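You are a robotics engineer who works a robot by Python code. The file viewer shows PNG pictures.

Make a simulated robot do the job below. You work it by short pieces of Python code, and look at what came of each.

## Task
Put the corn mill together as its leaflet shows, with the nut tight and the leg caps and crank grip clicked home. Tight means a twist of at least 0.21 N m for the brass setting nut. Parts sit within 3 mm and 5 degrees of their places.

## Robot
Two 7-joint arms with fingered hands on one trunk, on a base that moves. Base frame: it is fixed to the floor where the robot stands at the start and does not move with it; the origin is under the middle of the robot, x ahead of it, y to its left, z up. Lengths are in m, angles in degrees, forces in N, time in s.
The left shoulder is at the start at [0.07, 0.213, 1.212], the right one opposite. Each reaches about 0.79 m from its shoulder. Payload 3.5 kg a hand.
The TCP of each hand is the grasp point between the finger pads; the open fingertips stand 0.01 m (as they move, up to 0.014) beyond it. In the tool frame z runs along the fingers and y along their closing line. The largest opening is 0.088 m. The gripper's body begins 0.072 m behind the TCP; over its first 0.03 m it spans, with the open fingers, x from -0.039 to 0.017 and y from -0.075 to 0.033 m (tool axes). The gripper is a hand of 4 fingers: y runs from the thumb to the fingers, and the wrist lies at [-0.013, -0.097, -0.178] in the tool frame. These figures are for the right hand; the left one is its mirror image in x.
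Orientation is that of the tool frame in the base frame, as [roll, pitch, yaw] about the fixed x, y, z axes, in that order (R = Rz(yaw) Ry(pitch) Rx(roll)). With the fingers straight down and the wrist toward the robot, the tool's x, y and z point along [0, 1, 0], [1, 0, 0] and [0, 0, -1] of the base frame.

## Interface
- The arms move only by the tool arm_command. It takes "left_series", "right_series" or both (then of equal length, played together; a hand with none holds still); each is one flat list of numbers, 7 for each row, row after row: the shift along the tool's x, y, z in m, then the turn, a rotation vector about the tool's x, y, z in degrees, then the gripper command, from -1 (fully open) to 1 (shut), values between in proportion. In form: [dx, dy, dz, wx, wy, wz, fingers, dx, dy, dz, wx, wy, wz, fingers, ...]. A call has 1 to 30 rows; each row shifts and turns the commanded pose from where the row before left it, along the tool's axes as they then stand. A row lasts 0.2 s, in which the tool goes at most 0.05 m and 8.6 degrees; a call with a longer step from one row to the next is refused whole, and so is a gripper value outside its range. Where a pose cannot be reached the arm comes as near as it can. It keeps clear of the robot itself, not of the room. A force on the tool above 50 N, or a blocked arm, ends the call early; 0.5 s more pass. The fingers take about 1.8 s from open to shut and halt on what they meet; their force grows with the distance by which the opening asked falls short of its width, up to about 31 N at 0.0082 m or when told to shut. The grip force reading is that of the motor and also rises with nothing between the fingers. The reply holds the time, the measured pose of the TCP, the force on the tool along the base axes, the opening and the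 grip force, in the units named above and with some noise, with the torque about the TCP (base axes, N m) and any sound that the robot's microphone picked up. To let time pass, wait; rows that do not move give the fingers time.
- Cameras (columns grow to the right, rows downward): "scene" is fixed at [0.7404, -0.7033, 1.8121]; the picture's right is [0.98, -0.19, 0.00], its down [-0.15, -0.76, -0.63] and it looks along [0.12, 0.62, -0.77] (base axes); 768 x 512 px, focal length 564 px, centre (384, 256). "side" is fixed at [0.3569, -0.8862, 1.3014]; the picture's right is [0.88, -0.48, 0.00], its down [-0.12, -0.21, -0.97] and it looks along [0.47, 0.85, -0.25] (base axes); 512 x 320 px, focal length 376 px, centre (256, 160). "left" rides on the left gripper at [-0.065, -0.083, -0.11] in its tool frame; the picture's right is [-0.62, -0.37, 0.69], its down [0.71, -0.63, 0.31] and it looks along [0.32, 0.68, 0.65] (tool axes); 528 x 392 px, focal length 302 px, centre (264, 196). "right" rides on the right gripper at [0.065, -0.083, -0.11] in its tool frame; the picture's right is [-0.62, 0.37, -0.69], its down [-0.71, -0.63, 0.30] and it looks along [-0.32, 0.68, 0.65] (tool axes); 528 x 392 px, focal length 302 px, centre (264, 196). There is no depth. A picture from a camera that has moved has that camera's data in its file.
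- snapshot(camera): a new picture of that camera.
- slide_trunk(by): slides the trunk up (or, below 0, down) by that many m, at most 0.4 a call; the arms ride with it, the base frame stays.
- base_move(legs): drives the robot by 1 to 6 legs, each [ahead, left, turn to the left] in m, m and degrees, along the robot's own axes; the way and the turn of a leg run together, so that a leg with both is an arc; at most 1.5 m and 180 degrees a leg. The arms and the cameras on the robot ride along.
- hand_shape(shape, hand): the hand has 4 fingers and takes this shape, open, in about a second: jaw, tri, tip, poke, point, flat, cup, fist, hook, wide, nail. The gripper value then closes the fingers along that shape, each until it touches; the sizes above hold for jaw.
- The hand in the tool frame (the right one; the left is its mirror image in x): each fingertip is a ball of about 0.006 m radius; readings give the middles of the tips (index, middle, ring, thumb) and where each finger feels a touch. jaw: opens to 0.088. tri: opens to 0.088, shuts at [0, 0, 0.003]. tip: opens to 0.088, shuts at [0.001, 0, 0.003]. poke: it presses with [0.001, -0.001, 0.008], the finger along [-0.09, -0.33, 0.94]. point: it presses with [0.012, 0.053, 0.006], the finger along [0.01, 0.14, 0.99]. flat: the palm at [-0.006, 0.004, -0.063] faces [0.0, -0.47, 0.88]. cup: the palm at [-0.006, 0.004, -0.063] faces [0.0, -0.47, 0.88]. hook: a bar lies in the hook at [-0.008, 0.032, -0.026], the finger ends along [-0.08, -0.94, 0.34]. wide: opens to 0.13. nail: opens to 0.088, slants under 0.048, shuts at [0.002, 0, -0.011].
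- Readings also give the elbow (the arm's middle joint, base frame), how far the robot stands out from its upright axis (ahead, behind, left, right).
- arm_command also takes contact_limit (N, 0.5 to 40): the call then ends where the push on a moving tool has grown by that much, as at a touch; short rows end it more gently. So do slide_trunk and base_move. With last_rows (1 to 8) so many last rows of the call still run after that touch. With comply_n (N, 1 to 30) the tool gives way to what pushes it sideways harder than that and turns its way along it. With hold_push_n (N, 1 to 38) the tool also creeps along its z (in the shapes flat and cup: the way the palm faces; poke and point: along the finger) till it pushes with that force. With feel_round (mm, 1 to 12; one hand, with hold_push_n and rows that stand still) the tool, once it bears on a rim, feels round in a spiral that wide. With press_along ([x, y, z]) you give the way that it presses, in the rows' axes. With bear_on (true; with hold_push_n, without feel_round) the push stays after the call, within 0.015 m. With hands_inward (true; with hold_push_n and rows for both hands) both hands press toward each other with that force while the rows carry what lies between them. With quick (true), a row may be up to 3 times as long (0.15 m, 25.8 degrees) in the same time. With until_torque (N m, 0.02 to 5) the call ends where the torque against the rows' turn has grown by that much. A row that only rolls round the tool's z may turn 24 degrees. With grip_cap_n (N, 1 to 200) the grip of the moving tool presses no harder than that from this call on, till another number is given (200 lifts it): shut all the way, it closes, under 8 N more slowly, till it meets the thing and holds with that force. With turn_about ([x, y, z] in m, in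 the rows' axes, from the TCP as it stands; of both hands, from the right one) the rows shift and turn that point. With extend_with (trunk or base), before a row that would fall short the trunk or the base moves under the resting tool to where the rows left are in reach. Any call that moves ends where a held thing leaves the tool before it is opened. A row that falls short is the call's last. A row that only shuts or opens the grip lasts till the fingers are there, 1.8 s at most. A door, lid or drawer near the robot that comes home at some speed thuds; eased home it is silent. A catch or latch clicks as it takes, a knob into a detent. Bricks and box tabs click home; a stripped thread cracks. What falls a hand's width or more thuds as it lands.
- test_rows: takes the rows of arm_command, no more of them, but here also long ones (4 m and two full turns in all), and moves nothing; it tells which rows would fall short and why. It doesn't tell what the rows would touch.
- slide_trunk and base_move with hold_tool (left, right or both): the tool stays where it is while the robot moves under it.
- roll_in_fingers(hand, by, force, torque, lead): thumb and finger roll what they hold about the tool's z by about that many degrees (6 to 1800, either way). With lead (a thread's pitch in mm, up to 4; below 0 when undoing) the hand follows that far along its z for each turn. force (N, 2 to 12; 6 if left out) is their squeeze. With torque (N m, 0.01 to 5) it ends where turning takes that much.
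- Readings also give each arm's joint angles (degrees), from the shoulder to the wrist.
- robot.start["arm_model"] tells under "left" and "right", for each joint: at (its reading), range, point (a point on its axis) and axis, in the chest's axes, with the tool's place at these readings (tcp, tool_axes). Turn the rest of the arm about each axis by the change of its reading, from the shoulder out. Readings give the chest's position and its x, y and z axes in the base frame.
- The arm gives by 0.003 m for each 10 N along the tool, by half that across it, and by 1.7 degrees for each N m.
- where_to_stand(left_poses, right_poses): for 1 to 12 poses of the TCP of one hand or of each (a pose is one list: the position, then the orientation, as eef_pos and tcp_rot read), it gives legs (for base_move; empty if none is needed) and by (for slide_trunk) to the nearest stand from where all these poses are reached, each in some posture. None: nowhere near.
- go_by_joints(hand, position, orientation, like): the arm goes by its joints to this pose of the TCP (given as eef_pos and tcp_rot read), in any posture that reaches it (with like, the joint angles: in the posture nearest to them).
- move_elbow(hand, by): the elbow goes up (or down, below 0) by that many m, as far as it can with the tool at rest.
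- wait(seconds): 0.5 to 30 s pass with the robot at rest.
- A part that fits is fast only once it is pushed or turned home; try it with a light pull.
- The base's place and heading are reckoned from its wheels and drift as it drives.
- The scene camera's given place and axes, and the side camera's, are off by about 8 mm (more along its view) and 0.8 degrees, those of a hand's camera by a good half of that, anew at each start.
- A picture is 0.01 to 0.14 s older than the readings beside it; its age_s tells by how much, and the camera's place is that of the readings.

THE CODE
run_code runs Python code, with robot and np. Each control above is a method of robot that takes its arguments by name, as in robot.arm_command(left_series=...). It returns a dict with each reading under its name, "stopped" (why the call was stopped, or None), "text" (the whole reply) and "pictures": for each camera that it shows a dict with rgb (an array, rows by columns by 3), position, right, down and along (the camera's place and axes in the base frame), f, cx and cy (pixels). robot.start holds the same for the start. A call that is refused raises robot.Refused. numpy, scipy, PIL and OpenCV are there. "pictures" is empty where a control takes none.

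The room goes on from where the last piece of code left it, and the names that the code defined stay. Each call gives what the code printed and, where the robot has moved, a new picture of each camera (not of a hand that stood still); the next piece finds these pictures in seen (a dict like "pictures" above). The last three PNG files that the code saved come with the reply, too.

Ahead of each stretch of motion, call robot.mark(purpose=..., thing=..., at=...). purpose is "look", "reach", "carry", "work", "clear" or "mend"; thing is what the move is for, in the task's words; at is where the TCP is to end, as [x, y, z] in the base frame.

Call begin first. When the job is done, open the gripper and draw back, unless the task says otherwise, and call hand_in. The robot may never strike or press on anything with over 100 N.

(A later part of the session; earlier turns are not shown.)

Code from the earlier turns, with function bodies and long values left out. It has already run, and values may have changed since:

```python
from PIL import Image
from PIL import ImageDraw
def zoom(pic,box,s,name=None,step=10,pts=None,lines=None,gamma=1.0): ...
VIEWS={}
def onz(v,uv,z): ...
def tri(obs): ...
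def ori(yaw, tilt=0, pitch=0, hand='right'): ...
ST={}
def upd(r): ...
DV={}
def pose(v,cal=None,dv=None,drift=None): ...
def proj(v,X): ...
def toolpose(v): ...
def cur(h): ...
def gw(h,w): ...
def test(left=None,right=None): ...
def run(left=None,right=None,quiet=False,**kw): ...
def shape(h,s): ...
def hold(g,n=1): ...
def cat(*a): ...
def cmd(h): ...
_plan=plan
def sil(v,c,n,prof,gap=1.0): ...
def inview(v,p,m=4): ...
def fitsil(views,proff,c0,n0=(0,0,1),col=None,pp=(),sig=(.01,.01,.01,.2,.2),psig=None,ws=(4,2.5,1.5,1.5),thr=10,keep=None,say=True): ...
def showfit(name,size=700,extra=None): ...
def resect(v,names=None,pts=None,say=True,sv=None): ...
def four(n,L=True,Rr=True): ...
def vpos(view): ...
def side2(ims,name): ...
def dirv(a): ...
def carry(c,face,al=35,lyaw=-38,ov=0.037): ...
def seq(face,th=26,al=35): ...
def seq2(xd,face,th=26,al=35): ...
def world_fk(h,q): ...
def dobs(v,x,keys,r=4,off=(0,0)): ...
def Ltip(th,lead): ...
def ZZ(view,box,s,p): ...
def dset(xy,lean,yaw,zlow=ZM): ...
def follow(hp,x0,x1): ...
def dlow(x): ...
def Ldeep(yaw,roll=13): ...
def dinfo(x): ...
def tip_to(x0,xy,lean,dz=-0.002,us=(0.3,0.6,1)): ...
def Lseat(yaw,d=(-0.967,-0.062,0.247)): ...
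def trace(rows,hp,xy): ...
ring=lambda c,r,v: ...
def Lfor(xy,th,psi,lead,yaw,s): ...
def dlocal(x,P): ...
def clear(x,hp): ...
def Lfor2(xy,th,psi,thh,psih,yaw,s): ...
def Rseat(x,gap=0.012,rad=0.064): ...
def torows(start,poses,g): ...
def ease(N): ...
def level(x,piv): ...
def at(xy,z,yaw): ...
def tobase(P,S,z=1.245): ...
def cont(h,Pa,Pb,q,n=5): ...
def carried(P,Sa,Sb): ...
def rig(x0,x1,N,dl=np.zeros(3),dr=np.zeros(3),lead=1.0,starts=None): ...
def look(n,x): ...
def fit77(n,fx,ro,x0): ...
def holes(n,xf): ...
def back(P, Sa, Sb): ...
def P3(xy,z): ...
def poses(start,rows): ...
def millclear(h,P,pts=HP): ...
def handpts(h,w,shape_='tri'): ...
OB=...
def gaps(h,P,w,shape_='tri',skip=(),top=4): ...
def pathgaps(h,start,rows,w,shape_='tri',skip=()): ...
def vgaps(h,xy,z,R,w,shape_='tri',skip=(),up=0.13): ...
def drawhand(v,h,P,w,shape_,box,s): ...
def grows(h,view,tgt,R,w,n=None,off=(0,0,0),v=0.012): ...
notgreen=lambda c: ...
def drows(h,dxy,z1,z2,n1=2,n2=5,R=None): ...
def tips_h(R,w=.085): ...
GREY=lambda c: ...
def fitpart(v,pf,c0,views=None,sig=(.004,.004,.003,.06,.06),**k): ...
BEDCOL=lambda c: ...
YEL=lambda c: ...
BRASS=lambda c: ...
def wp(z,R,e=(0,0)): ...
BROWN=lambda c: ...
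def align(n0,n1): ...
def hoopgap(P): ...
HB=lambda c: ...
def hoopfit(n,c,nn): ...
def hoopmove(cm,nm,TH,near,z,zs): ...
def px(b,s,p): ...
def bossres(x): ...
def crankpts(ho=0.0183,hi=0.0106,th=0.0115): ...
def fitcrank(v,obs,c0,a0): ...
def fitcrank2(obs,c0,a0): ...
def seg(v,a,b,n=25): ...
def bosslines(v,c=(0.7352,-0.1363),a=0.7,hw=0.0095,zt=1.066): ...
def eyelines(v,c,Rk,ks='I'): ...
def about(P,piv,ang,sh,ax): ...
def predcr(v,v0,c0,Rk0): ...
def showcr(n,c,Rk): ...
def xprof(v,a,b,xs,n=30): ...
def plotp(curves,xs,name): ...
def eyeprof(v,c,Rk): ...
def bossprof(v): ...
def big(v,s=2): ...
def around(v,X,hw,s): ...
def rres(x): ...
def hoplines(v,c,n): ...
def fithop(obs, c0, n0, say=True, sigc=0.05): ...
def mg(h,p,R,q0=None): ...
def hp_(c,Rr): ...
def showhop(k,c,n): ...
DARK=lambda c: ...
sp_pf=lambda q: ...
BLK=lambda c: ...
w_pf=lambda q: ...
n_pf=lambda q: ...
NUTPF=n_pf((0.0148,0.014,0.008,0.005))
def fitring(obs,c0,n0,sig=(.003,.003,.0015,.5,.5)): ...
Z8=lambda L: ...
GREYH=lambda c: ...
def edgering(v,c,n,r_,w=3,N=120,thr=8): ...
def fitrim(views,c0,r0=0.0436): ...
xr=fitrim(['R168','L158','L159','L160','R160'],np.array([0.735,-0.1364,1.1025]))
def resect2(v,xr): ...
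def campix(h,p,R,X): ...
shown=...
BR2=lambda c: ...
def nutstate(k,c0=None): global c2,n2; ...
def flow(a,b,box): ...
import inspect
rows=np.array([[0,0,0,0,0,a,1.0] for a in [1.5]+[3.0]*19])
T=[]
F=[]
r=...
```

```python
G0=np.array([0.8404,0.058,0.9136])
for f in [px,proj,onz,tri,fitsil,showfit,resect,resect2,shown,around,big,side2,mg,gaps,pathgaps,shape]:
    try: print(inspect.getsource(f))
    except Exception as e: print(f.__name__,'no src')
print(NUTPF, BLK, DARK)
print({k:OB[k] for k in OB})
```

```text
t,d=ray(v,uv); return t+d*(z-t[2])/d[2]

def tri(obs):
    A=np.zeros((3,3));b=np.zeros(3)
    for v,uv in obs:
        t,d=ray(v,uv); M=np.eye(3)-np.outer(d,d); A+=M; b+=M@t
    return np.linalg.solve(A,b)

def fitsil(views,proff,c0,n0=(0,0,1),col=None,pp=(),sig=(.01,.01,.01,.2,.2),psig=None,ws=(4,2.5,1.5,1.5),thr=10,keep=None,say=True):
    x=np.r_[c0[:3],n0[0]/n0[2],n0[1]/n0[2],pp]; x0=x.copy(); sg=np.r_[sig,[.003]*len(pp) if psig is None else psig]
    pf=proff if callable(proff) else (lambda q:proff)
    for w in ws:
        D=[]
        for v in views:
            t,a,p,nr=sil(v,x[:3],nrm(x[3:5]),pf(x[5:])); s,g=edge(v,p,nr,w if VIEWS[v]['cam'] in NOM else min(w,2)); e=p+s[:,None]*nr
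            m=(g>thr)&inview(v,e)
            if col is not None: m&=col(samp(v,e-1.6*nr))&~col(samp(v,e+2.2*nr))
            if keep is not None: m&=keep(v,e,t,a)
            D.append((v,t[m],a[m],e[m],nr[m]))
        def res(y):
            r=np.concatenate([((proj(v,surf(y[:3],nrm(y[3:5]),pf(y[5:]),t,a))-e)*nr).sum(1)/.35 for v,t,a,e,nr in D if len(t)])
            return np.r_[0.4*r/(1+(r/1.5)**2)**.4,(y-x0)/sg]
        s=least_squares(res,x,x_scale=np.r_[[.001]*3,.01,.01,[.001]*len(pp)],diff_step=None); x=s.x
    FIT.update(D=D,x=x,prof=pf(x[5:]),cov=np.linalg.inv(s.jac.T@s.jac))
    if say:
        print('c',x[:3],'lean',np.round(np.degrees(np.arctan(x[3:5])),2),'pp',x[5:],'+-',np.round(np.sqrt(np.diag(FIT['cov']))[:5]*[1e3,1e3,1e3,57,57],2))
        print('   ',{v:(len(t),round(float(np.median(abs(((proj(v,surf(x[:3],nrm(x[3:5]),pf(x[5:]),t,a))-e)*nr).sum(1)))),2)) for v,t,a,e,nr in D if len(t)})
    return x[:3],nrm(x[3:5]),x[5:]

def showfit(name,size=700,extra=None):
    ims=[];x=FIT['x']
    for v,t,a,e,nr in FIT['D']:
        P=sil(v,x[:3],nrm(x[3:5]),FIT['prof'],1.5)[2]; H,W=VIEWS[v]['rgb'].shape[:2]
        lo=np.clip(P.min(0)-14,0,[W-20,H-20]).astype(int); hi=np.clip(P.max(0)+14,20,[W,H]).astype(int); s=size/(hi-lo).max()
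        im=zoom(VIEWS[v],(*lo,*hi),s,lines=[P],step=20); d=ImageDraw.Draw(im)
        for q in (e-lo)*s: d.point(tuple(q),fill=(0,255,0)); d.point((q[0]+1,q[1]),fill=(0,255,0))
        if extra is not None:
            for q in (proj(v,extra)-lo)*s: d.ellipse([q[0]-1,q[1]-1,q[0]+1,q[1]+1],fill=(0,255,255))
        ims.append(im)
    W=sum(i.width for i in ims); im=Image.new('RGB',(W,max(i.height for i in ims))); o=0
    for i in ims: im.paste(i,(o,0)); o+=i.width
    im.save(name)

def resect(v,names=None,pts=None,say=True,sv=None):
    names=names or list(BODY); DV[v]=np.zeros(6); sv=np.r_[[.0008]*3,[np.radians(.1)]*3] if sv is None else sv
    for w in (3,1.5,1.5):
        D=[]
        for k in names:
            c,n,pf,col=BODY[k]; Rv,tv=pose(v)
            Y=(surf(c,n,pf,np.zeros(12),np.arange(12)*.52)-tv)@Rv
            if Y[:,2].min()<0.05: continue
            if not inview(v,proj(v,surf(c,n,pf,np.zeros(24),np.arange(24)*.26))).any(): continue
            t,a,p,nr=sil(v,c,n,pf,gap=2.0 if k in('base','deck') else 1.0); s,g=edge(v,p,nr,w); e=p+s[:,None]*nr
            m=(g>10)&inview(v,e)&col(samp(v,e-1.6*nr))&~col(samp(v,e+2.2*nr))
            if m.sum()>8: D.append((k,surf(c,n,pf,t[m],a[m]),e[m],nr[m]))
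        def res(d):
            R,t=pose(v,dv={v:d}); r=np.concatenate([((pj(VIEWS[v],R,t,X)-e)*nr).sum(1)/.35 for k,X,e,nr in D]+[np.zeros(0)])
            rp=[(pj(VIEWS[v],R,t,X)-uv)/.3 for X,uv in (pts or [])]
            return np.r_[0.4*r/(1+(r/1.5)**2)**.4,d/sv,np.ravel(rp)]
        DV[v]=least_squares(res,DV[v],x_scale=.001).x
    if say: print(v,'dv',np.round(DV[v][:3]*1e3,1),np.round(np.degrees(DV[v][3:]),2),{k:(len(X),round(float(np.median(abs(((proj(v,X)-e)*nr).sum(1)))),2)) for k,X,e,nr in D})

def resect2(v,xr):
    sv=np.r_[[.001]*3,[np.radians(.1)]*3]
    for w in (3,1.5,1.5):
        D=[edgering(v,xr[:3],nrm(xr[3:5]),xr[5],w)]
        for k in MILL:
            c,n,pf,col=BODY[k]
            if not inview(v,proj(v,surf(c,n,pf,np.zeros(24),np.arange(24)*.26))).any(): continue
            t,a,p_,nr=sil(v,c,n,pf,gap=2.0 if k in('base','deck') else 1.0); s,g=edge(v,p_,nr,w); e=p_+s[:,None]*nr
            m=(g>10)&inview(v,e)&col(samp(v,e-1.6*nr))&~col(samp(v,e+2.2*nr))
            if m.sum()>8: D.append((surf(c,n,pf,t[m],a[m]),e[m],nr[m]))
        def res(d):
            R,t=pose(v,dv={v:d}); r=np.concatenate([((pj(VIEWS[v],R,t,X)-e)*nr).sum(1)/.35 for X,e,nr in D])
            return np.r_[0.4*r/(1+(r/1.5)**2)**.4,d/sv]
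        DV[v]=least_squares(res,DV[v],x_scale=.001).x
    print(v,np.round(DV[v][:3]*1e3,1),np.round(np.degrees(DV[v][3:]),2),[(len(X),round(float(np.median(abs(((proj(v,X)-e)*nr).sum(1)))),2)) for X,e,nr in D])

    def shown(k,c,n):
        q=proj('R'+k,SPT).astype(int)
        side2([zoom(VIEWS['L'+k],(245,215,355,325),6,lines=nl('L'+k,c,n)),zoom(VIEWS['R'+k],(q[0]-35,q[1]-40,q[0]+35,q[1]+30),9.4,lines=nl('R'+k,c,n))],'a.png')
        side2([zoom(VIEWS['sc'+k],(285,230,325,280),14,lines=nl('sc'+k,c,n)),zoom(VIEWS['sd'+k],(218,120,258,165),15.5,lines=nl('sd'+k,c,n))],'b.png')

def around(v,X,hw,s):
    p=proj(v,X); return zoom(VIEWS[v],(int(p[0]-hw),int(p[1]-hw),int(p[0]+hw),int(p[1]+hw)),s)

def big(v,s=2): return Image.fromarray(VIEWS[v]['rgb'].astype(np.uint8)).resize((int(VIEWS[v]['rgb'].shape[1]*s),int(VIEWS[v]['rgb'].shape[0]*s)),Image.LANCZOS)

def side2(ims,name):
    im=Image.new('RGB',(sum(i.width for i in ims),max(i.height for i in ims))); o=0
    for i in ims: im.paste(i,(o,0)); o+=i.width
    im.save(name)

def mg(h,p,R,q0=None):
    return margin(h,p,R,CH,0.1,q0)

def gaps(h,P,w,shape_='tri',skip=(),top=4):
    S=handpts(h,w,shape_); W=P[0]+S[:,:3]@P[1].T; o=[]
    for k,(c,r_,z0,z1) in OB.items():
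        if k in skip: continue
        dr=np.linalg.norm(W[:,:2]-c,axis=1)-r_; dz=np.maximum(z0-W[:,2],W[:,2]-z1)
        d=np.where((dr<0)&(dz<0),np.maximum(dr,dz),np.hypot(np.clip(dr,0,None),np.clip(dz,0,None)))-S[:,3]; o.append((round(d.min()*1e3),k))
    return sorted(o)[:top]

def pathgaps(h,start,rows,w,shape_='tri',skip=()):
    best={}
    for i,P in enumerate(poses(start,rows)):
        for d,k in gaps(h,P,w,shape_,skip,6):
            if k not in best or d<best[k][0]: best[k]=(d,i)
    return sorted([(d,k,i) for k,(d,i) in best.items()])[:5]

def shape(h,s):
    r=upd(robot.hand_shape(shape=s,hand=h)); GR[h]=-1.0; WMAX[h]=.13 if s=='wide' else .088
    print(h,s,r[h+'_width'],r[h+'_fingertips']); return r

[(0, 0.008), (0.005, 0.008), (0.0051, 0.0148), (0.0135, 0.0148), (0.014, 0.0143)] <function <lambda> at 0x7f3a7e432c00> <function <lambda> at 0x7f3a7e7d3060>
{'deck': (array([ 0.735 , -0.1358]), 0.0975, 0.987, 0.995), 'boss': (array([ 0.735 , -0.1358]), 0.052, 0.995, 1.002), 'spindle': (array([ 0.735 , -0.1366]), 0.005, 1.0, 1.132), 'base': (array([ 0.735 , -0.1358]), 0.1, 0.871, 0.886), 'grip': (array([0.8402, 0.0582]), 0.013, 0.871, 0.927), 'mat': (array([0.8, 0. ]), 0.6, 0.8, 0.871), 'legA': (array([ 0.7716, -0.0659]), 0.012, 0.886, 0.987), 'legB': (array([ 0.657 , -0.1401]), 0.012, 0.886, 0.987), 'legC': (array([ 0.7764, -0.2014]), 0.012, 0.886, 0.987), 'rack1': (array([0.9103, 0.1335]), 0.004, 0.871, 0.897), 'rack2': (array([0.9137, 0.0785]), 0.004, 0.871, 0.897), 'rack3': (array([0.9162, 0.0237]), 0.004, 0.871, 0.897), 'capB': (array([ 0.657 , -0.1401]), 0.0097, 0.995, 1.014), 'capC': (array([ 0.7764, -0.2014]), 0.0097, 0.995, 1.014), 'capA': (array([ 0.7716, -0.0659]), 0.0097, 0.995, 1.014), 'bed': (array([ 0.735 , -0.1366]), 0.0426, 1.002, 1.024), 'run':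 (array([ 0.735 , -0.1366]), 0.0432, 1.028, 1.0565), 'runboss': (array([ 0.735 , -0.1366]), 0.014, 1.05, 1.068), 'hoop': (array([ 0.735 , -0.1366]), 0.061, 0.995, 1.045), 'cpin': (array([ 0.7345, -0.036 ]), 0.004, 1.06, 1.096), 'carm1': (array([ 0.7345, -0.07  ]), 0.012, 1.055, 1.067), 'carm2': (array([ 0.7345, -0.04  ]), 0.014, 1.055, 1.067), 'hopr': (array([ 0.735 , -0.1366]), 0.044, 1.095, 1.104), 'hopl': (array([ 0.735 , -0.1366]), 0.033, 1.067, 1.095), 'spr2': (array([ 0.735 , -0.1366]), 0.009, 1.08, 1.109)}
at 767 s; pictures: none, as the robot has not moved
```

```python
Gm=np.array([0.8404,0.058,0.899])
c_=[]
for v in VIEWS:
    try:
        R,t=pose(v); Y=(Gm-t)@R
        if Y[2]<0.05: continue
        uv=proj(v,Gm)
        if inview(v,uv[None])[0]:
            f=VIEWS[v]['f']; c_.append((f/Y[2]/1000,v,np.round(np.degrees(np.arcsin((t-Gm)[2]/np.linalg.norm(t-Gm)))),np.round(uv), v in DV))
    except Exception as e: pass
c_.sort(reverse=True)
for c in c_[:24]: print(c)
ims=[around(c[1],Gm,int(c[0]*45),330/2/int(c[0]*45)) for c in c_[:12]]
W=Image.new('RGB',(330*4,330*3))
for i,m in enumerate(ims):
    ImageDraw.Draw(m).text((150,310),c_[i][1],fill=(255,0,0)); W.paste(m,(330*(i%4),330*(i//4)))
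W.save('a.png')
zoom(VIEWS['L200'],(80,0,200,80),9,'b.png',step=20)
```

```text
(np.float64(2.0037730217334575), 'L154', np.float64(51.0), array([490.,  58.]), False)
(np.float64(1.977842896197191), 'L157', np.float64(51.0), array([479.,  66.]), False)
(np.float64(1.6982559274568276), 'L17', np.float64(83.0), array([509., 310.]), True)
(np.float64(1.6761447561639902), 'R94', np.float64(28.0), array([36., 37.]), False)
(np.float64(1.498442992973376), 'R95', np.float64(34.0), array([44., 82.]), False)
(np.float64(1.3629339466646193), 'R93', np.float64(38.0), array([ 50., 108.]), False)
(np.float64(1.338248797142469), 'L124', np.float64(24.0), array([156., 224.]), False)
(np.float64(1.335514051644463), 'R92', np.float64(54.0), array([ 89., 106.]), False)
(np.float64(1.305366845286942), 'L123', np.float64(25.0), array([161., 225.]), False)
(np.float64(1.2568058806212323), 'R91', np.float64(56.0), array([ 78., 116.]), False)
(np.float64(1.2183448154025505), 'R58', np.float64(60.0), array([113., 167.]), False)
(np.float64(1.1776253425958467), 'L125', np.float64(34.0), array([211., 240.]), False)
(np.float64(1.1715902437709553), 'L26', np.float64(39.0), array([237., 375.]), True)
(np.float64(1.1570853112735602), 'L121', np.float64(34.0), array([212., 240.]), False)
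(np.float64(1.1564890110301005), 'L122', np.float64(34.0), array([212., 239.]), False)
(np.float64(1.1561939197631033), 'L108', np.float64(34.0), array([212., 239.]), False)
(np.float64(1.1526801413923542), 'L104', np.float64(34.0), array([212., 240.]), False)
(np.float64(1.1033431465505863), 'L23', np.float64(45.0), array([255., 370.]), True)
(np.float64(1.1026179616276914), 'L24', np.float64(44.0), array([253., 374.]), True)
(np.float64(1.098009139869192), 'L25', np.float64(43.0), array([258., 371.]), True)
(np.float64(1.09097705616052), 'L83', np.float64(74.0), array([458., 382.]), False)
(np.float64(0.9891278947487503), 'L3', np.float64(22.0), array([189., 111.]), False)
(np.float64(0.9418238935388814), 'R87', np.float64(35.0), array([175.,  19.]), False)
(np.float64(0.9415071522042581), 'R88', np.float64(34.0), array([175.,  19.]), False)
at 767 s; pictures: a.png, b.png
```

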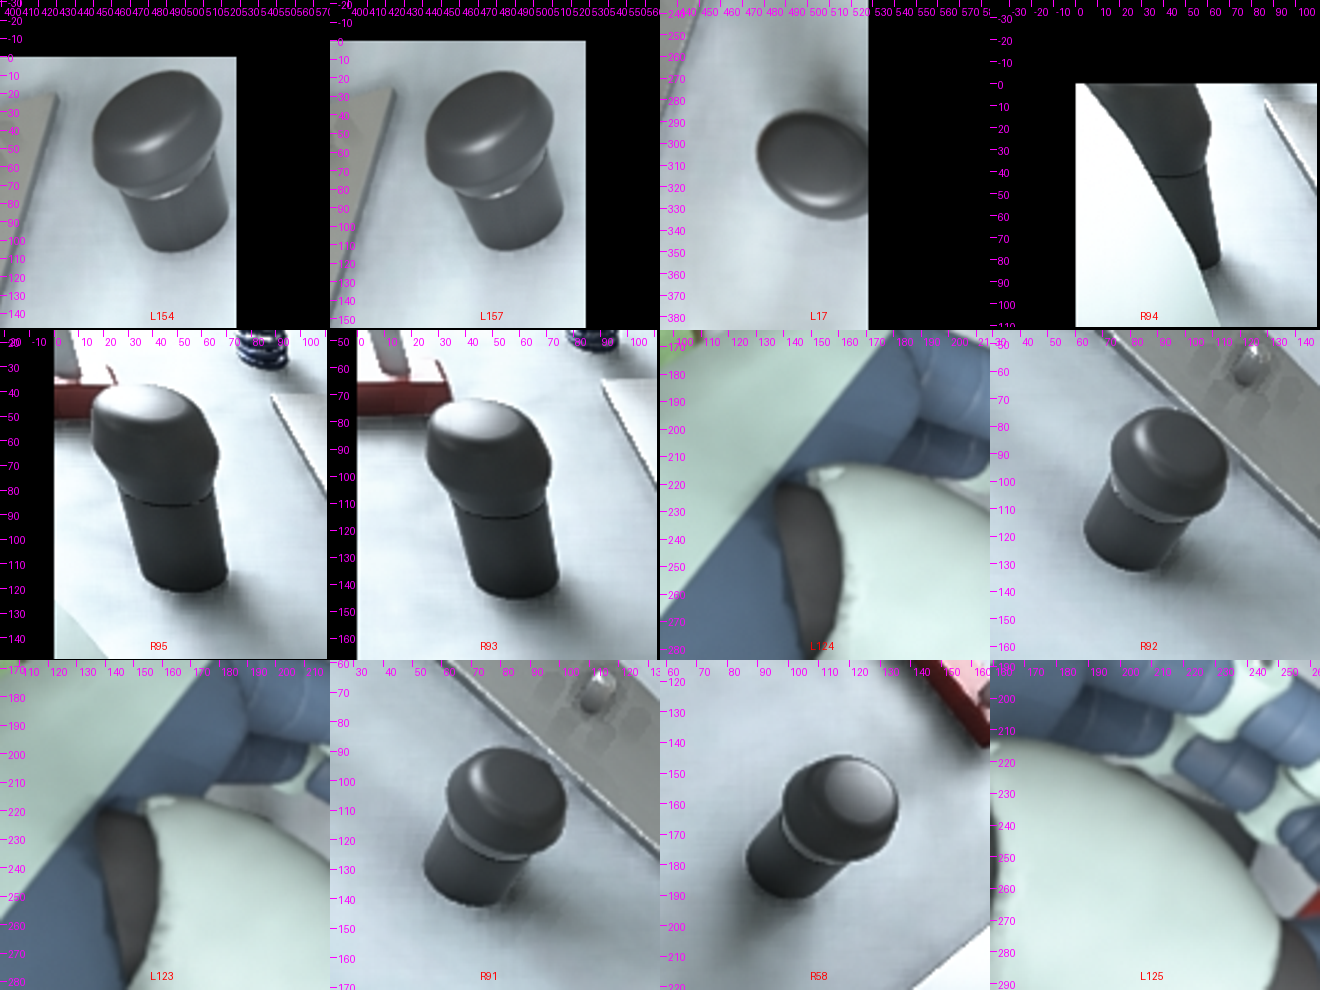

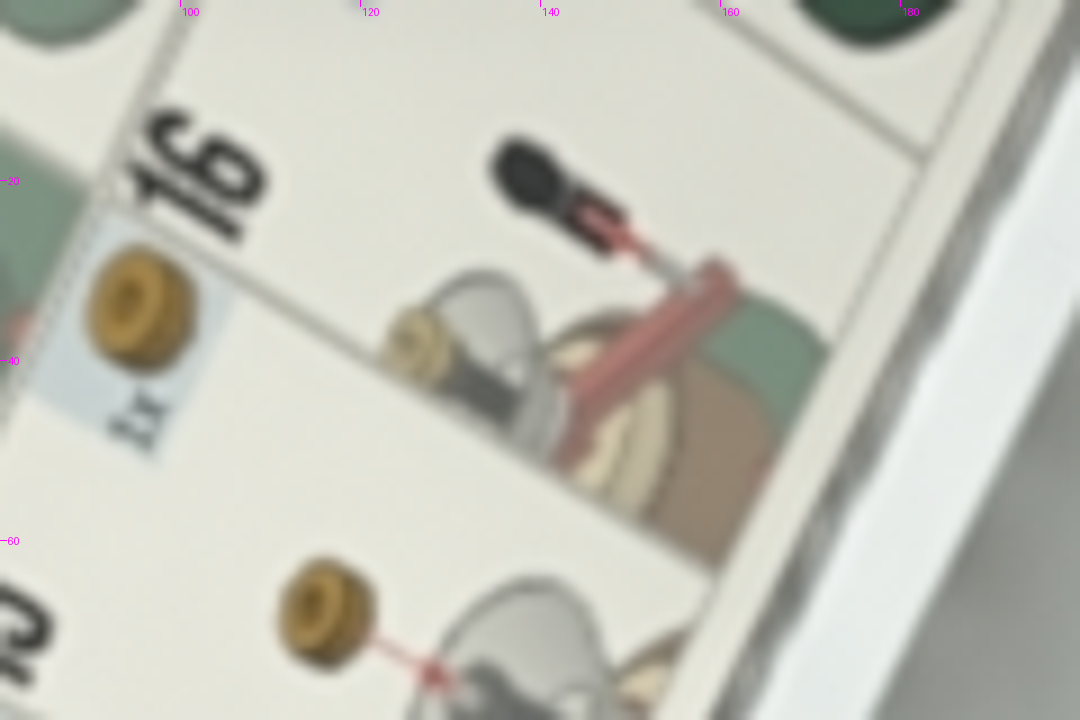

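```python
GCOL=lambda c:(c.max(-1)<135)&(c.max(-1)-c.min(-1)<25)
def GPF(q):
    rs,h1,rm,hm,rt,ht,H=q
    return [(0,rs),(h1,rs),(hm,rm),(ht,rt),(H,rt-0.004)]
q0=(0.0098,0.030,0.013,0.041,0.011,0.052,0.055)
for vs in (['R95','R93','R92','R91','R58','sc203','sd203'],['L154','L157','L17','L26','L23','sc203','sd203']):
    c,n,pp=fitsil(vs,GPF,np.array([0.8404,0.058,0.871]),col=GCOL,pp=q0,sig=(.003,.003,.001,.003,.003),psig=[.002,.003,.002,.003,.002,.003,.003],ws=(4,3,2,1.5,1.5))
    showfit('a.png' if vs[0][0]=='R' else 'b.png',size=300)
    if vs[0][0]=='R': ppR=pp
    else: ppL=pp; gL=c
```

```text
c [0.8418 0.0591 0.8712] lean [-0.04  0.04] pp [0.0108 0.0316 0.0136 0.0403 0.0115 0.0491 0.054 ] +- [0.07 0.1  0.33 0.13 0.14]
    {'R95': (138, 0.21), 'R93': (118, 0.38), 'R92': (124, 0.15), 'R91': (63, 0.57), 'R58': (12, 0.91), 'sc203': (44, 0.63)}
c [0.8406 0.0585 0.8706] lean [ 0.   -0.13] pp [0.0104 0.0307 0.0132 0.0399 0.0114 0.0498 0.0536] +- [0.06 0.09 0.2  0.1  0.13]
    {'L154': (177, 0.18), 'L157': (162, 0.18), 'L17': (89, 0.16), 'L26': (64, 0.4), 'L23': (109, 0.23), 'sc203': (44, 0.21)}
at 767 s; pictures: a.png, b.png
```

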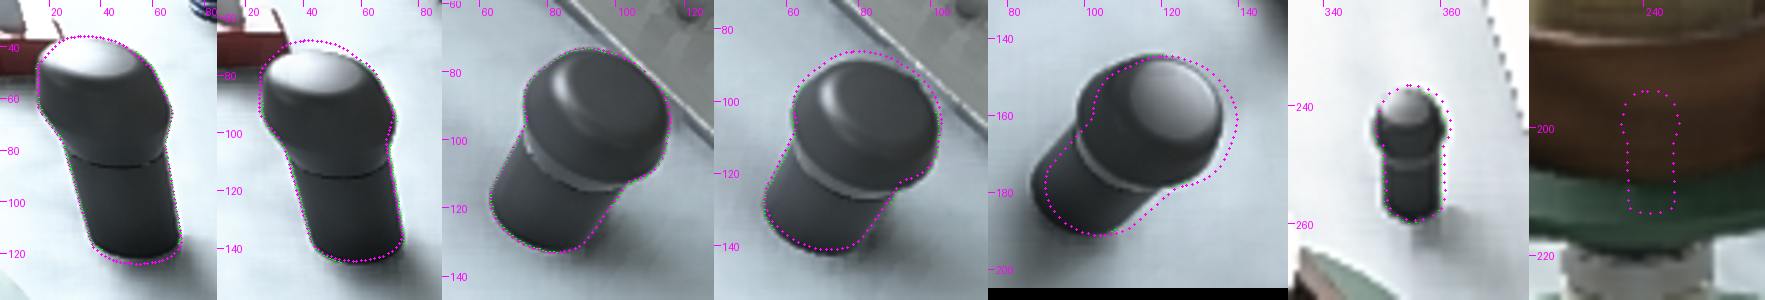

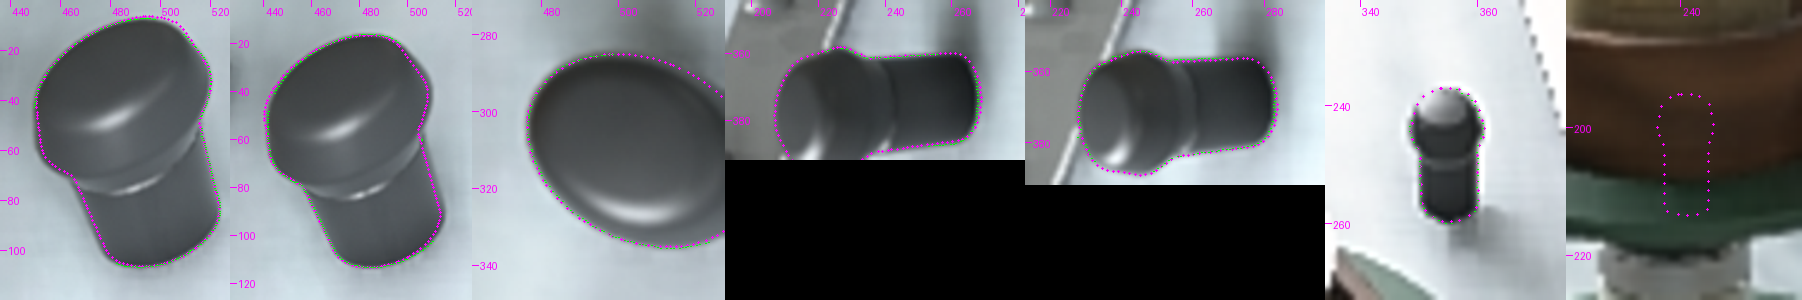

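```python
GP=GPF(ppL); gc=np.array([0.8406,0.0585,0.871])
q0=ST['left_joint angles']
for yaw in (-30,-43,-55,-65):
    for tilt,pitch in ((0,0),):
        R=ori(yaw,tilt,pitch,hand='left')
        print(yaw, mg('left',gc+[0,0,0.030],R,q0), mg('left',np.array([0.7345,-0.036,1.135]),R,q0), mg('left',np.array([0.7345,-0.036,1.095]),R,q0))
        print('   ',gaps('left',(gc+[0,0,0.030],R),0.05,'tri',skip=('grip',)), gaps('left',(np.array([0.7345,-0.036,1.095]),R),0.05,'tri',skip=()))
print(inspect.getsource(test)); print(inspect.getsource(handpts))
```

```text
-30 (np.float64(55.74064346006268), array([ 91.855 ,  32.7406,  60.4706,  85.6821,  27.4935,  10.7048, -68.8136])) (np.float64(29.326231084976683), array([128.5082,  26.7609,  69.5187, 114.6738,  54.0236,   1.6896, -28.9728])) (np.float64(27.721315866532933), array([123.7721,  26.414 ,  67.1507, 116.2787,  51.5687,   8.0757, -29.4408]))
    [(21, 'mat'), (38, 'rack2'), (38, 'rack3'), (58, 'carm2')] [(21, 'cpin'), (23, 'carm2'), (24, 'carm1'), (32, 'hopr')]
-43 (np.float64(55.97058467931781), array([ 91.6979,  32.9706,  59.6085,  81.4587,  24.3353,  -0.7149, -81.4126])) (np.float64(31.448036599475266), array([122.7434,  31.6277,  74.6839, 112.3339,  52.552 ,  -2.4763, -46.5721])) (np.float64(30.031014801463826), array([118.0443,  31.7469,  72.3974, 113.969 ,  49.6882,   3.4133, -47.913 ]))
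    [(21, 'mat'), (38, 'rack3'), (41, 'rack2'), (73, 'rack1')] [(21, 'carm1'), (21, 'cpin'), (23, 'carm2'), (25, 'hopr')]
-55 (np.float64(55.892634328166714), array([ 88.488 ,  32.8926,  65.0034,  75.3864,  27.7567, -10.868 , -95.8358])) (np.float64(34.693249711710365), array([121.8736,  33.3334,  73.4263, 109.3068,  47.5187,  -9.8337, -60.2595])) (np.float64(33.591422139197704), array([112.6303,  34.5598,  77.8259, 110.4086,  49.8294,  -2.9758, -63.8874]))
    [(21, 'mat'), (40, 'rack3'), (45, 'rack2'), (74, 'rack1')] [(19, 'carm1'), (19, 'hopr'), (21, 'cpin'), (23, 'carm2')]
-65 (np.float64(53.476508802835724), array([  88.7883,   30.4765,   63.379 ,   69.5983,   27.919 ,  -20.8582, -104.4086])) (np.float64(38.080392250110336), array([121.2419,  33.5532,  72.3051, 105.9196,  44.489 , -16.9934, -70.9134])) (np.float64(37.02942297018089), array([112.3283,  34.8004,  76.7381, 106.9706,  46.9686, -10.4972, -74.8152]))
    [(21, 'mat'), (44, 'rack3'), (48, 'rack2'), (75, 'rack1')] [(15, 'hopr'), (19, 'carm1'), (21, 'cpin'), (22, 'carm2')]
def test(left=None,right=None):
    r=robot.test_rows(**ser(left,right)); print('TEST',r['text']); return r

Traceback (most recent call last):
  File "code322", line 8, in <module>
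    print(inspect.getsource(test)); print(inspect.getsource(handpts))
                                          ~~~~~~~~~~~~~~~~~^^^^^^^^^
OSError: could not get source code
at 767 s; pictures: none, as the robot has not moved
```

```python
pc,Rc=cmd('left'); RG=ori(-43,hand='left')
g1=gw('left',0.044)
robot.mark(purpose='clear',thing='brass setting nut',at=list(map(float,pc+[0,0,0.03])))
r=run(left=hold(g1,2))
print(ST['left_fingertips'])
pc,Rc=cmd('left')
hov=gc+[0,0,0.090]-RG@np.array([0.002,0,0])
rows=_plan('left',[(pc+[0.001,0.002,0.028],Rc),(np.array([0.775,-0.07,1.158]),RG),(np.array([0.833,0.042,1.06]),RG),(hov,RG)],start=(pc,Rc),v=0.028,g=-1.0,gspan=(0.2,0.8))
print(len(rows), pathgaps('left',(pc,Rc),rows,0.06,'tri'))
test(left=rows)
if ST['left_width']>0.04:
    robot.mark(purpose='reach',thing='crank grip',at=list(map(float,hov)))
    r=run(left=rows)
    shape('left','tri')
    four('204')
```

```text
t 768.6 stopped None
  > left joints allow a turn about the tool's z of: [130.0, -60.0]
  left [0.7371, -0.1352, 1.1274] [-179.7, 0.3, 46.1] F [-0.4, -0.5, -0.3] T [-0.01, -0.02, -0.01] w 0.0437 g 0.1 q [132.3, 9.4, 61.3, 102.8, 36.6, -6.4, -32.3] el [0.5551, 0.1728, 1.4342]
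   cam-tcp [ 0.7364 -0.1345  1.1269] [-179.64    0.34   46.14]
[[-0.0002, 0.0272, 0.0033], [0.0071, -0.003, -0.0393], [0.0211, -0.0057, -0.0467], [0.0005, -0.0281, 0.0028]]
15 [(26, 'spindle', 0), (28, 'hopr', 0), (33, 'grip', 14), (34, 'spr2', 0), (37, 'hopl', 0)]
TEST every row is in reach
left fingertips at the last pose, as now bent (base frame): [[0.859, 0.038, 0.958], [0.842, 0.064, 1.001], [0.849, 0.076, 1.008], [0.819, 0.076, 0.958]]
t 772.2 stopped None
  > left joints allow a turn about the tool's z of: [80.0, -120.0]
  left [0.8391, 0.0579, 0.9611] [179.9, 0.0, 47.1] F [0.0, -0.7, 0.7] T [0.04, -0.03, 0.0] w 0.0772 g 0.0 q [110.1, 29.6, 42.3, 89.6, 16.9, -4.8, -67.2] el [0.5852, 0.2739, 1.3163]
   cam-tcp [0.8383 0.0578 0.9602] [-179.94   -0.01   46.96]
left tri 0.0803 [[-0.0069, 0.0489, 0.0018], [0.0071, 0.045, 0.0042], [0.0211, -0.0057, -0.0467], [0.0003, -0.0501, 0.001]]
at 774 s; pictures: scene, left, side
```

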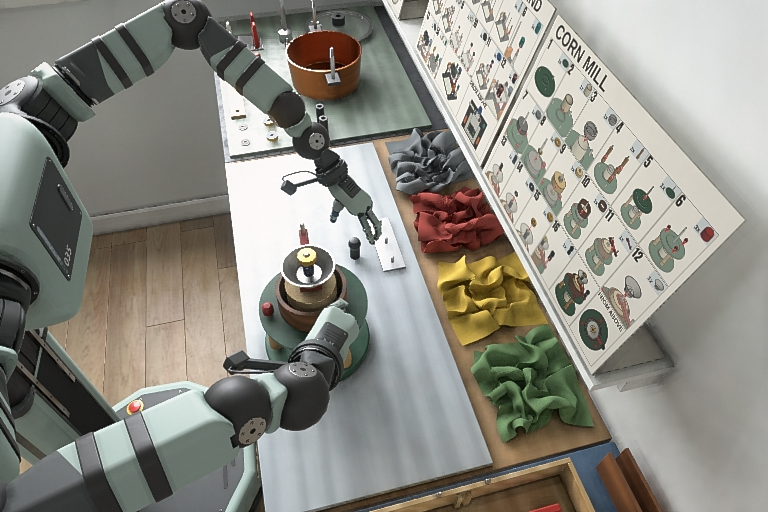

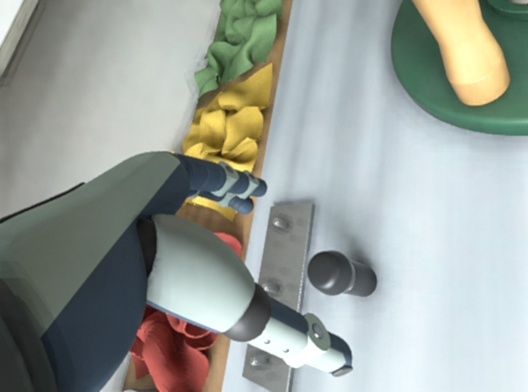

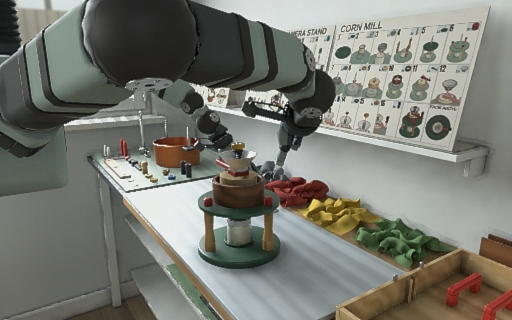

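```python
c,n,pp=fitsil(['L204','sc204'],GP,np.array([0.8406,0.0585,0.871]),col=GCOL,sig=(.003,.003,.001,.003,.003),ws=(4,3,2,1.5,1.5))
showfit('a.png',size=500)
gc2=c; p,R=toolpose('L204')[0],toolpose('L204')[1]; print('in tool',R.T@(c-vpos('L204')), vpos('L204'), cmd('left')[0])
PIN0=np.array([0.7345,-0.036,1.085])
side2([around('R204',PIN0,30,8),around('sc204',PIN0,20,12),around('sd204',PIN0,20,12)],'b.png')
print([proj(v,PIN0) for v in ('R204','sc204','sd204')])
```

```text
c [0.8399 0.0592 0.8705] lean [-0.02 -0.08] pp [] +- [0.25 0.11 0.41 0.15 0.14]
    {'L204': (144, 0.19), 'sc204': (43, 0.21)}
in tool [0.0022 0.0001 0.0899] [0.8383 0.0576 0.9604] [0.8403 0.0558 0.9613]
[array([147.167 ,  61.4048]), array([301.6988, 227.7715]), array([219.7918, 153.3469])]
at 776 s; pictures: scene, side, a.png, b.png
```

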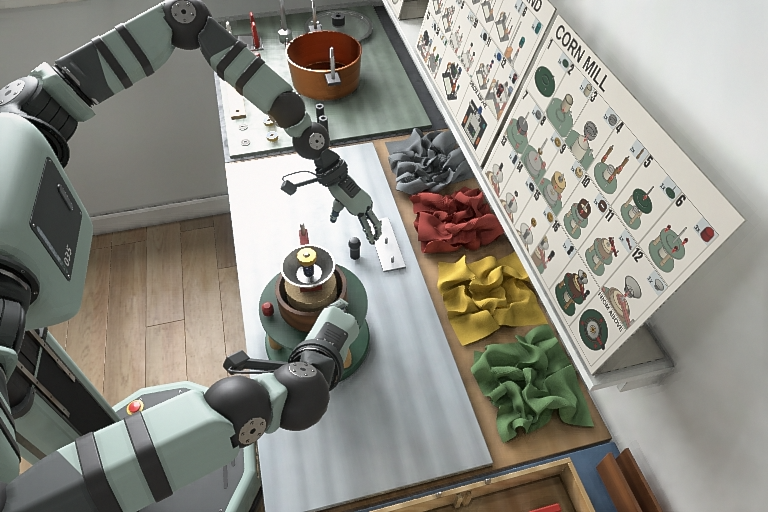

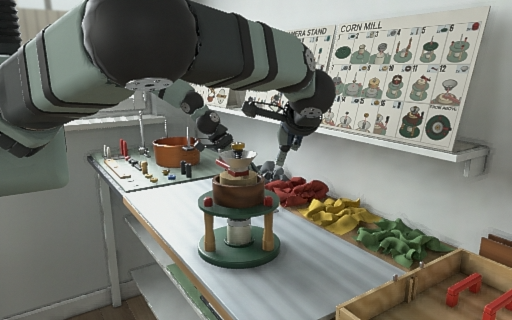

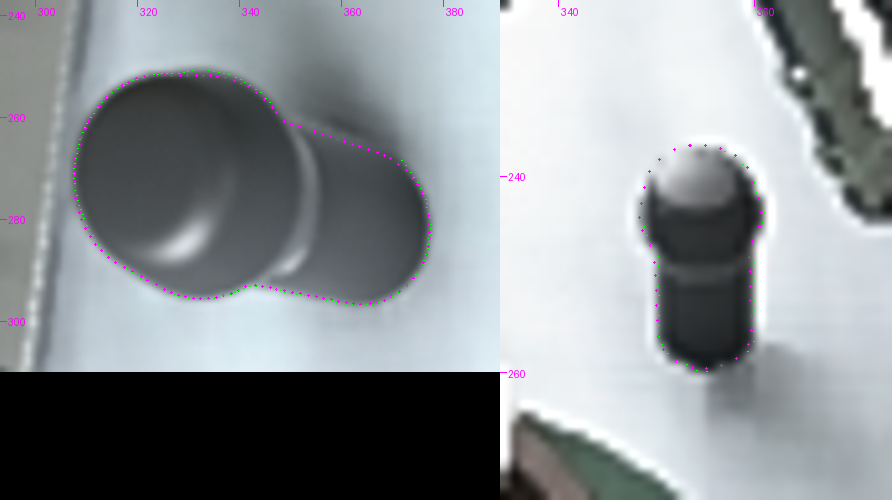

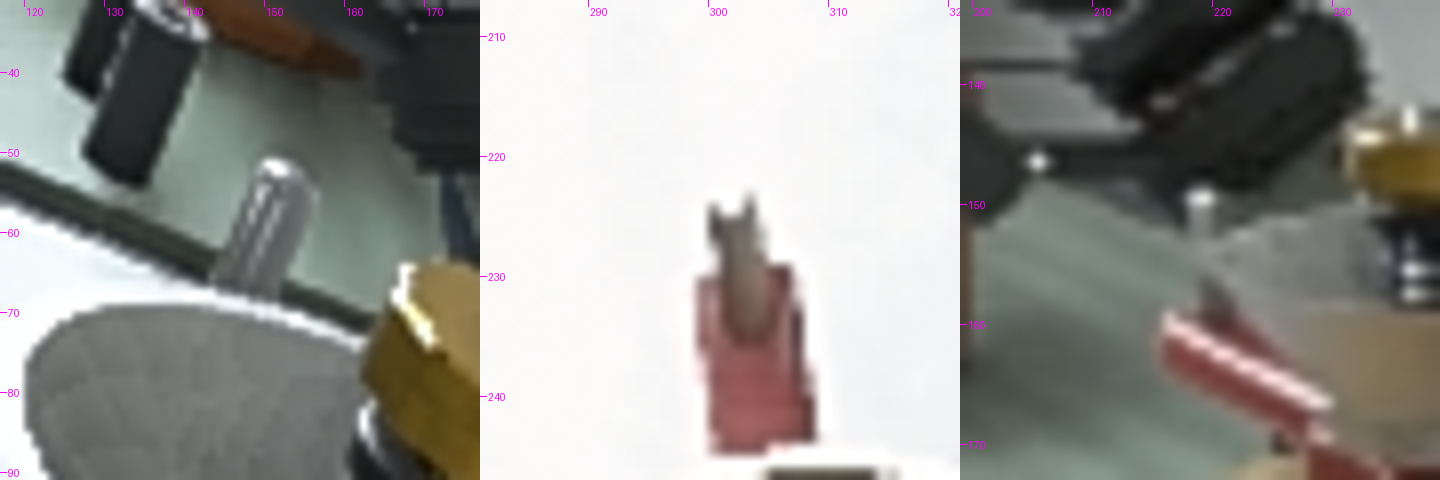

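```python
pc,Rc=cur('left')
t=pc+Rc@np.array([0.0009,0.0001,0.060])
robot.mark(purpose='reach',thing='crank grip',at=list(map(float,t)))
rows=_plan('left',[(t,Rc)],start=(pc,Rc),n=7,g=gw('left',0.040),gspan=(0,0.85))
r=run(left=cat(rows,hold(gw('left',0.040),1)))
print(ST['left_fingertips'])
four('205',Rr=False)
c,n,pp=fitsil(['L205'],GP,gc2,col=GCOL,sig=(.002,.002,.0005,.003,.003),ws=(4,3,2,1.5,1.5))
showfit('a.png',size=700)
R=toolpose('L205')[1]; print('in tool',R.T@(c-vpos('L205')), vpos('L205'), cmd('left')[0])
```

```text
t 780.0 stopped None
  > left joints allow a turn about the tool's z of: [70.0, -110.0]
  left [0.8399, 0.0565, 0.9009] [179.9, 0.0, 47.1] F [-0.2, -0.2, 0.3] T [-0.03, 0.0, -0.03] w 0.0401 g 0.0 q [101.7, 27.1, 40.6, 84.4, 11.1, -2.3, -69.4] el [0.5981, 0.265, 1.2777]
   cam-tcp [0.8388 0.0573 0.8994] [-179.88   -0.02   46.99]
[[-0.0074, 0.0271, 0.0033], [0.0078, 0.0263, 0.0019], [0.0213, -0.0063, -0.0461], [0.0, -0.0269, 0.0023]]
c [0.8399 0.0594 0.8705] lean [-0.06  0.01] pp [] +- [0.33 0.1  0.44 0.17 0.15]
    {'L205': (100, 0.22)}
in tool [ 0.0023 -0.0006  0.0288] [0.8388 0.0573 0.8994] [0.8401 0.0577 0.9006]
at 780 s; pictures: scene, left, side, a.png
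```

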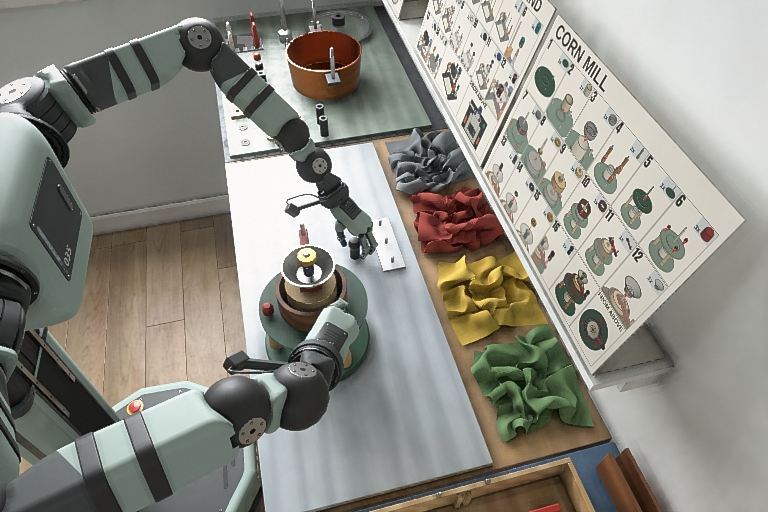

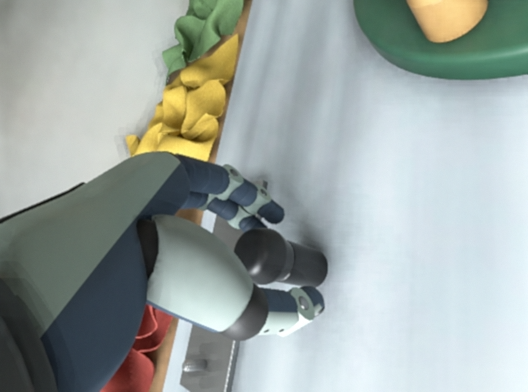

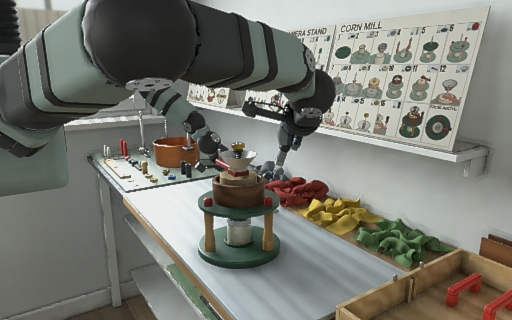

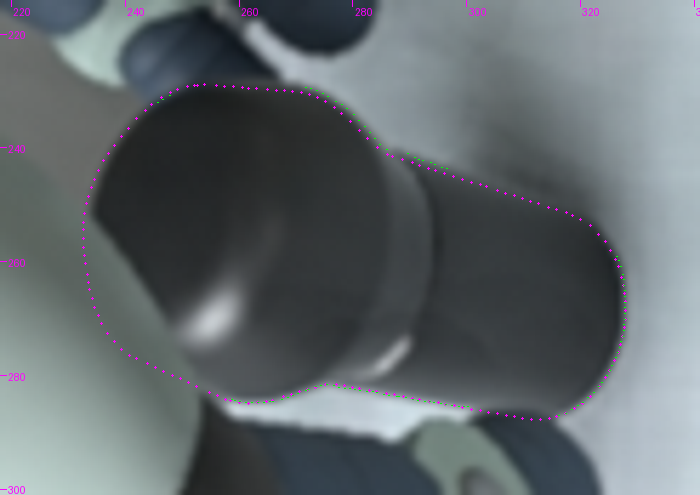

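```python
robot.mark(purpose='reach',thing='crank grip',at=[0.8412,0.058,0.9009])
rows=np.array([[0.001,-0.0002,0,0,0,0,gw('left',0.036)],[0.001,-0.0002,0,0,0,0,gw('left',0.032)]])
r=run(left=cat(rows,hold(1.0,4)),grip_cap_n=9)
print(ST['left_fingertips'],r.get('left_touch'))
four('206',Rr=False)
c,n,pp=fitsil(['L206','sc206'],GP,gc2,col=GCOL,sig=(.002,.002,.001,.05,.05),ws=(4,3,2,1.5,1.5))
showfit('a.png',size=600)
R=toolpose('L206')[1]; print('in tool',R.T@(c-vpos('L206')), R.T@n, vpos('L206'), cmd('left')[0])
```

```text
t 782.4 stopped None
  > left joints allow a turn about the tool's z of: [70.0, -110.0]
  left [0.8405, 0.0589, 0.8992] [179.9, 0.0, 47.1] F [0.2, 0.2, -0.3] T [0.0, 0.01, 0.01] w 0.0154 g 6.6 q [101.5, 27.1, 40.4, 83.8, 10.9, -2.7, -69.6] el [0.5982, 0.2673, 1.2762]
   cam-tcp [0.8412 0.0591 0.8988] [-179.97   -0.02   46.97]
[[-0.0079, 0.013, 0.0031], [0.008, 0.0131, 0.0022], [0.0215, -0.0062, -0.0509], [0.0003, -0.0135, 0.0009]] [[-0.0061, 0.0109, 0.003], [0.0055, 0.0091, 0.003], None, [-0.0016, -0.0096, 0.002]]
c [0.8411 0.0594 0.871 ] lean [-0.41 -3.54] pp [] +- [0.38 0.17 0.64 0.89 1.05]
    {'L206': (53, 0.14), 'sc206': (22, 0.35)}
in tool [ 0.0001 -0.0002  0.0278] [-0.0496  0.0365 -0.9981] [0.8412 0.0591 0.8988] [0.8411 0.0593 0.9006]
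at 782 s; pictures: scene, left, side, a.png
```

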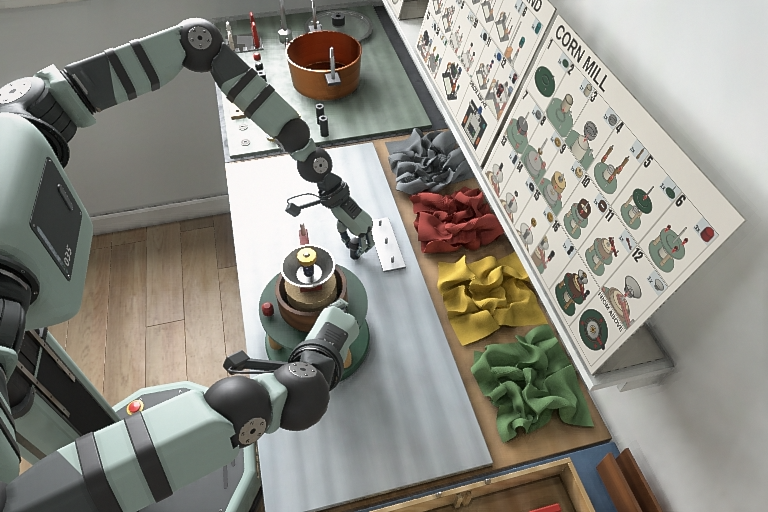

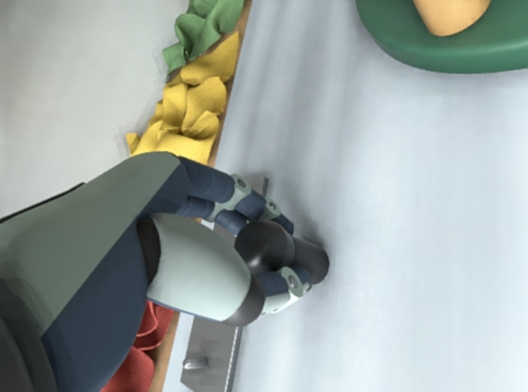

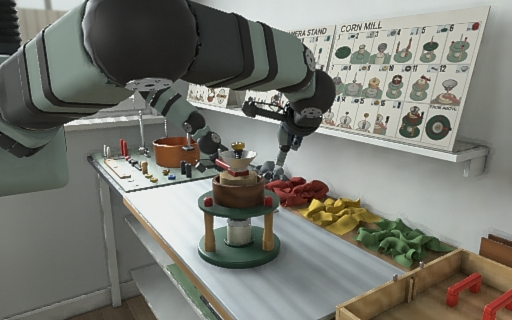

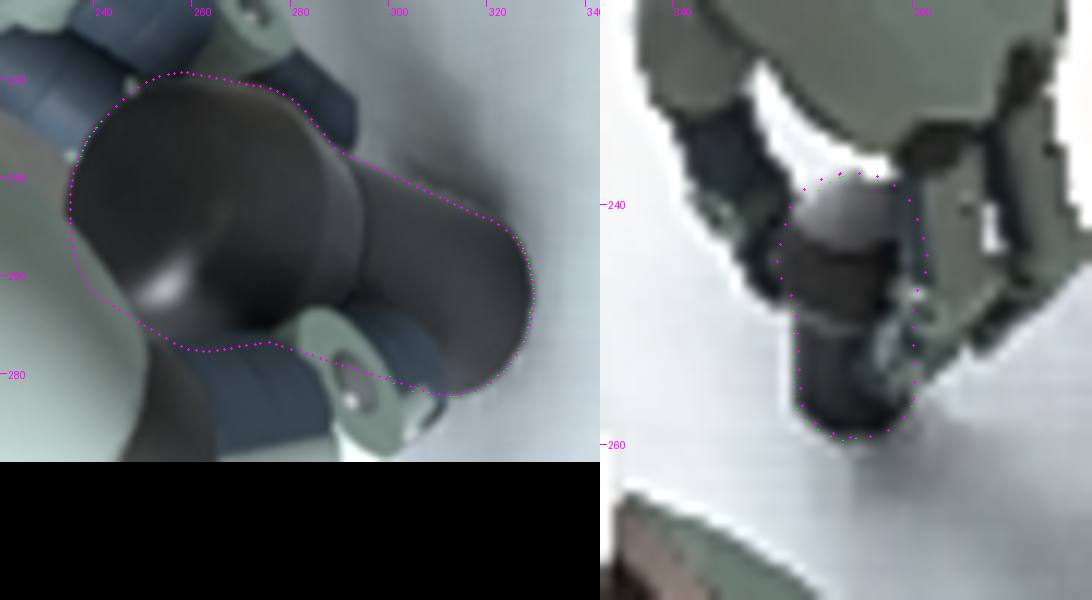

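```python
DV['R204']=DV['R174'].copy(); resect2('R204',xr)
pt=tri([('R204',(152.6,53.0)),('sc204',(301.8,224.3)),('sd204',(218.9,149.6))]); print(pt,[proj(v,pt) for v in ('R204','sc204','sd204')])
pt2=tri([('R204',(152.6,53.0)),('sd204',(218.9,149.6))]); print(pt2)
for v,uv in (('R204',(152.6,53.0)),('sc204',(301.8,224.3)),('sd204',(218.9,149.6))): print(v,onz(v,uv,1.095))
PPF=[(0,0.0035),(0.027,0.0035),(0.029,0.0025)]
ims=[]
for v,hw,s in (('R204',22,11),('sc204',14,17),('sd204',14,17)):
    P=sil(v,pt-[0,0,0.029],np.array([0,0,1.]),PPF,1.0)[2]; q=proj(v,pt-[0,0,0.012]).astype(int)
    ims.append(zoom(VIEWS[v],(q[0]-hw,q[1]-hw,q[0]+hw,q[1]+hw),s,lines=[P]))
side2(ims,'a.png')
```

```text
R204 [-0.2 -0.2 -1.6] [-0.1   0.03  0.02] [(77, 0.51), (68, 0.18), (65, 0.51), (73, 0.28)]
[ 0.7349 -0.0348  1.0935] [array([151.7411,  51.9101]), array([301.3963, 223.9738]), array([219.6593, 149.9563])]
[ 0.7363 -0.0299  1.0922]
R204 [ 0.7345 -0.0404  1.095 ]
sc204 [ 0.7355 -0.0372  1.095 ]
sd204 [ 0.7322 -0.0364  1.095 ]
at 782 s; pictures: a.png
```

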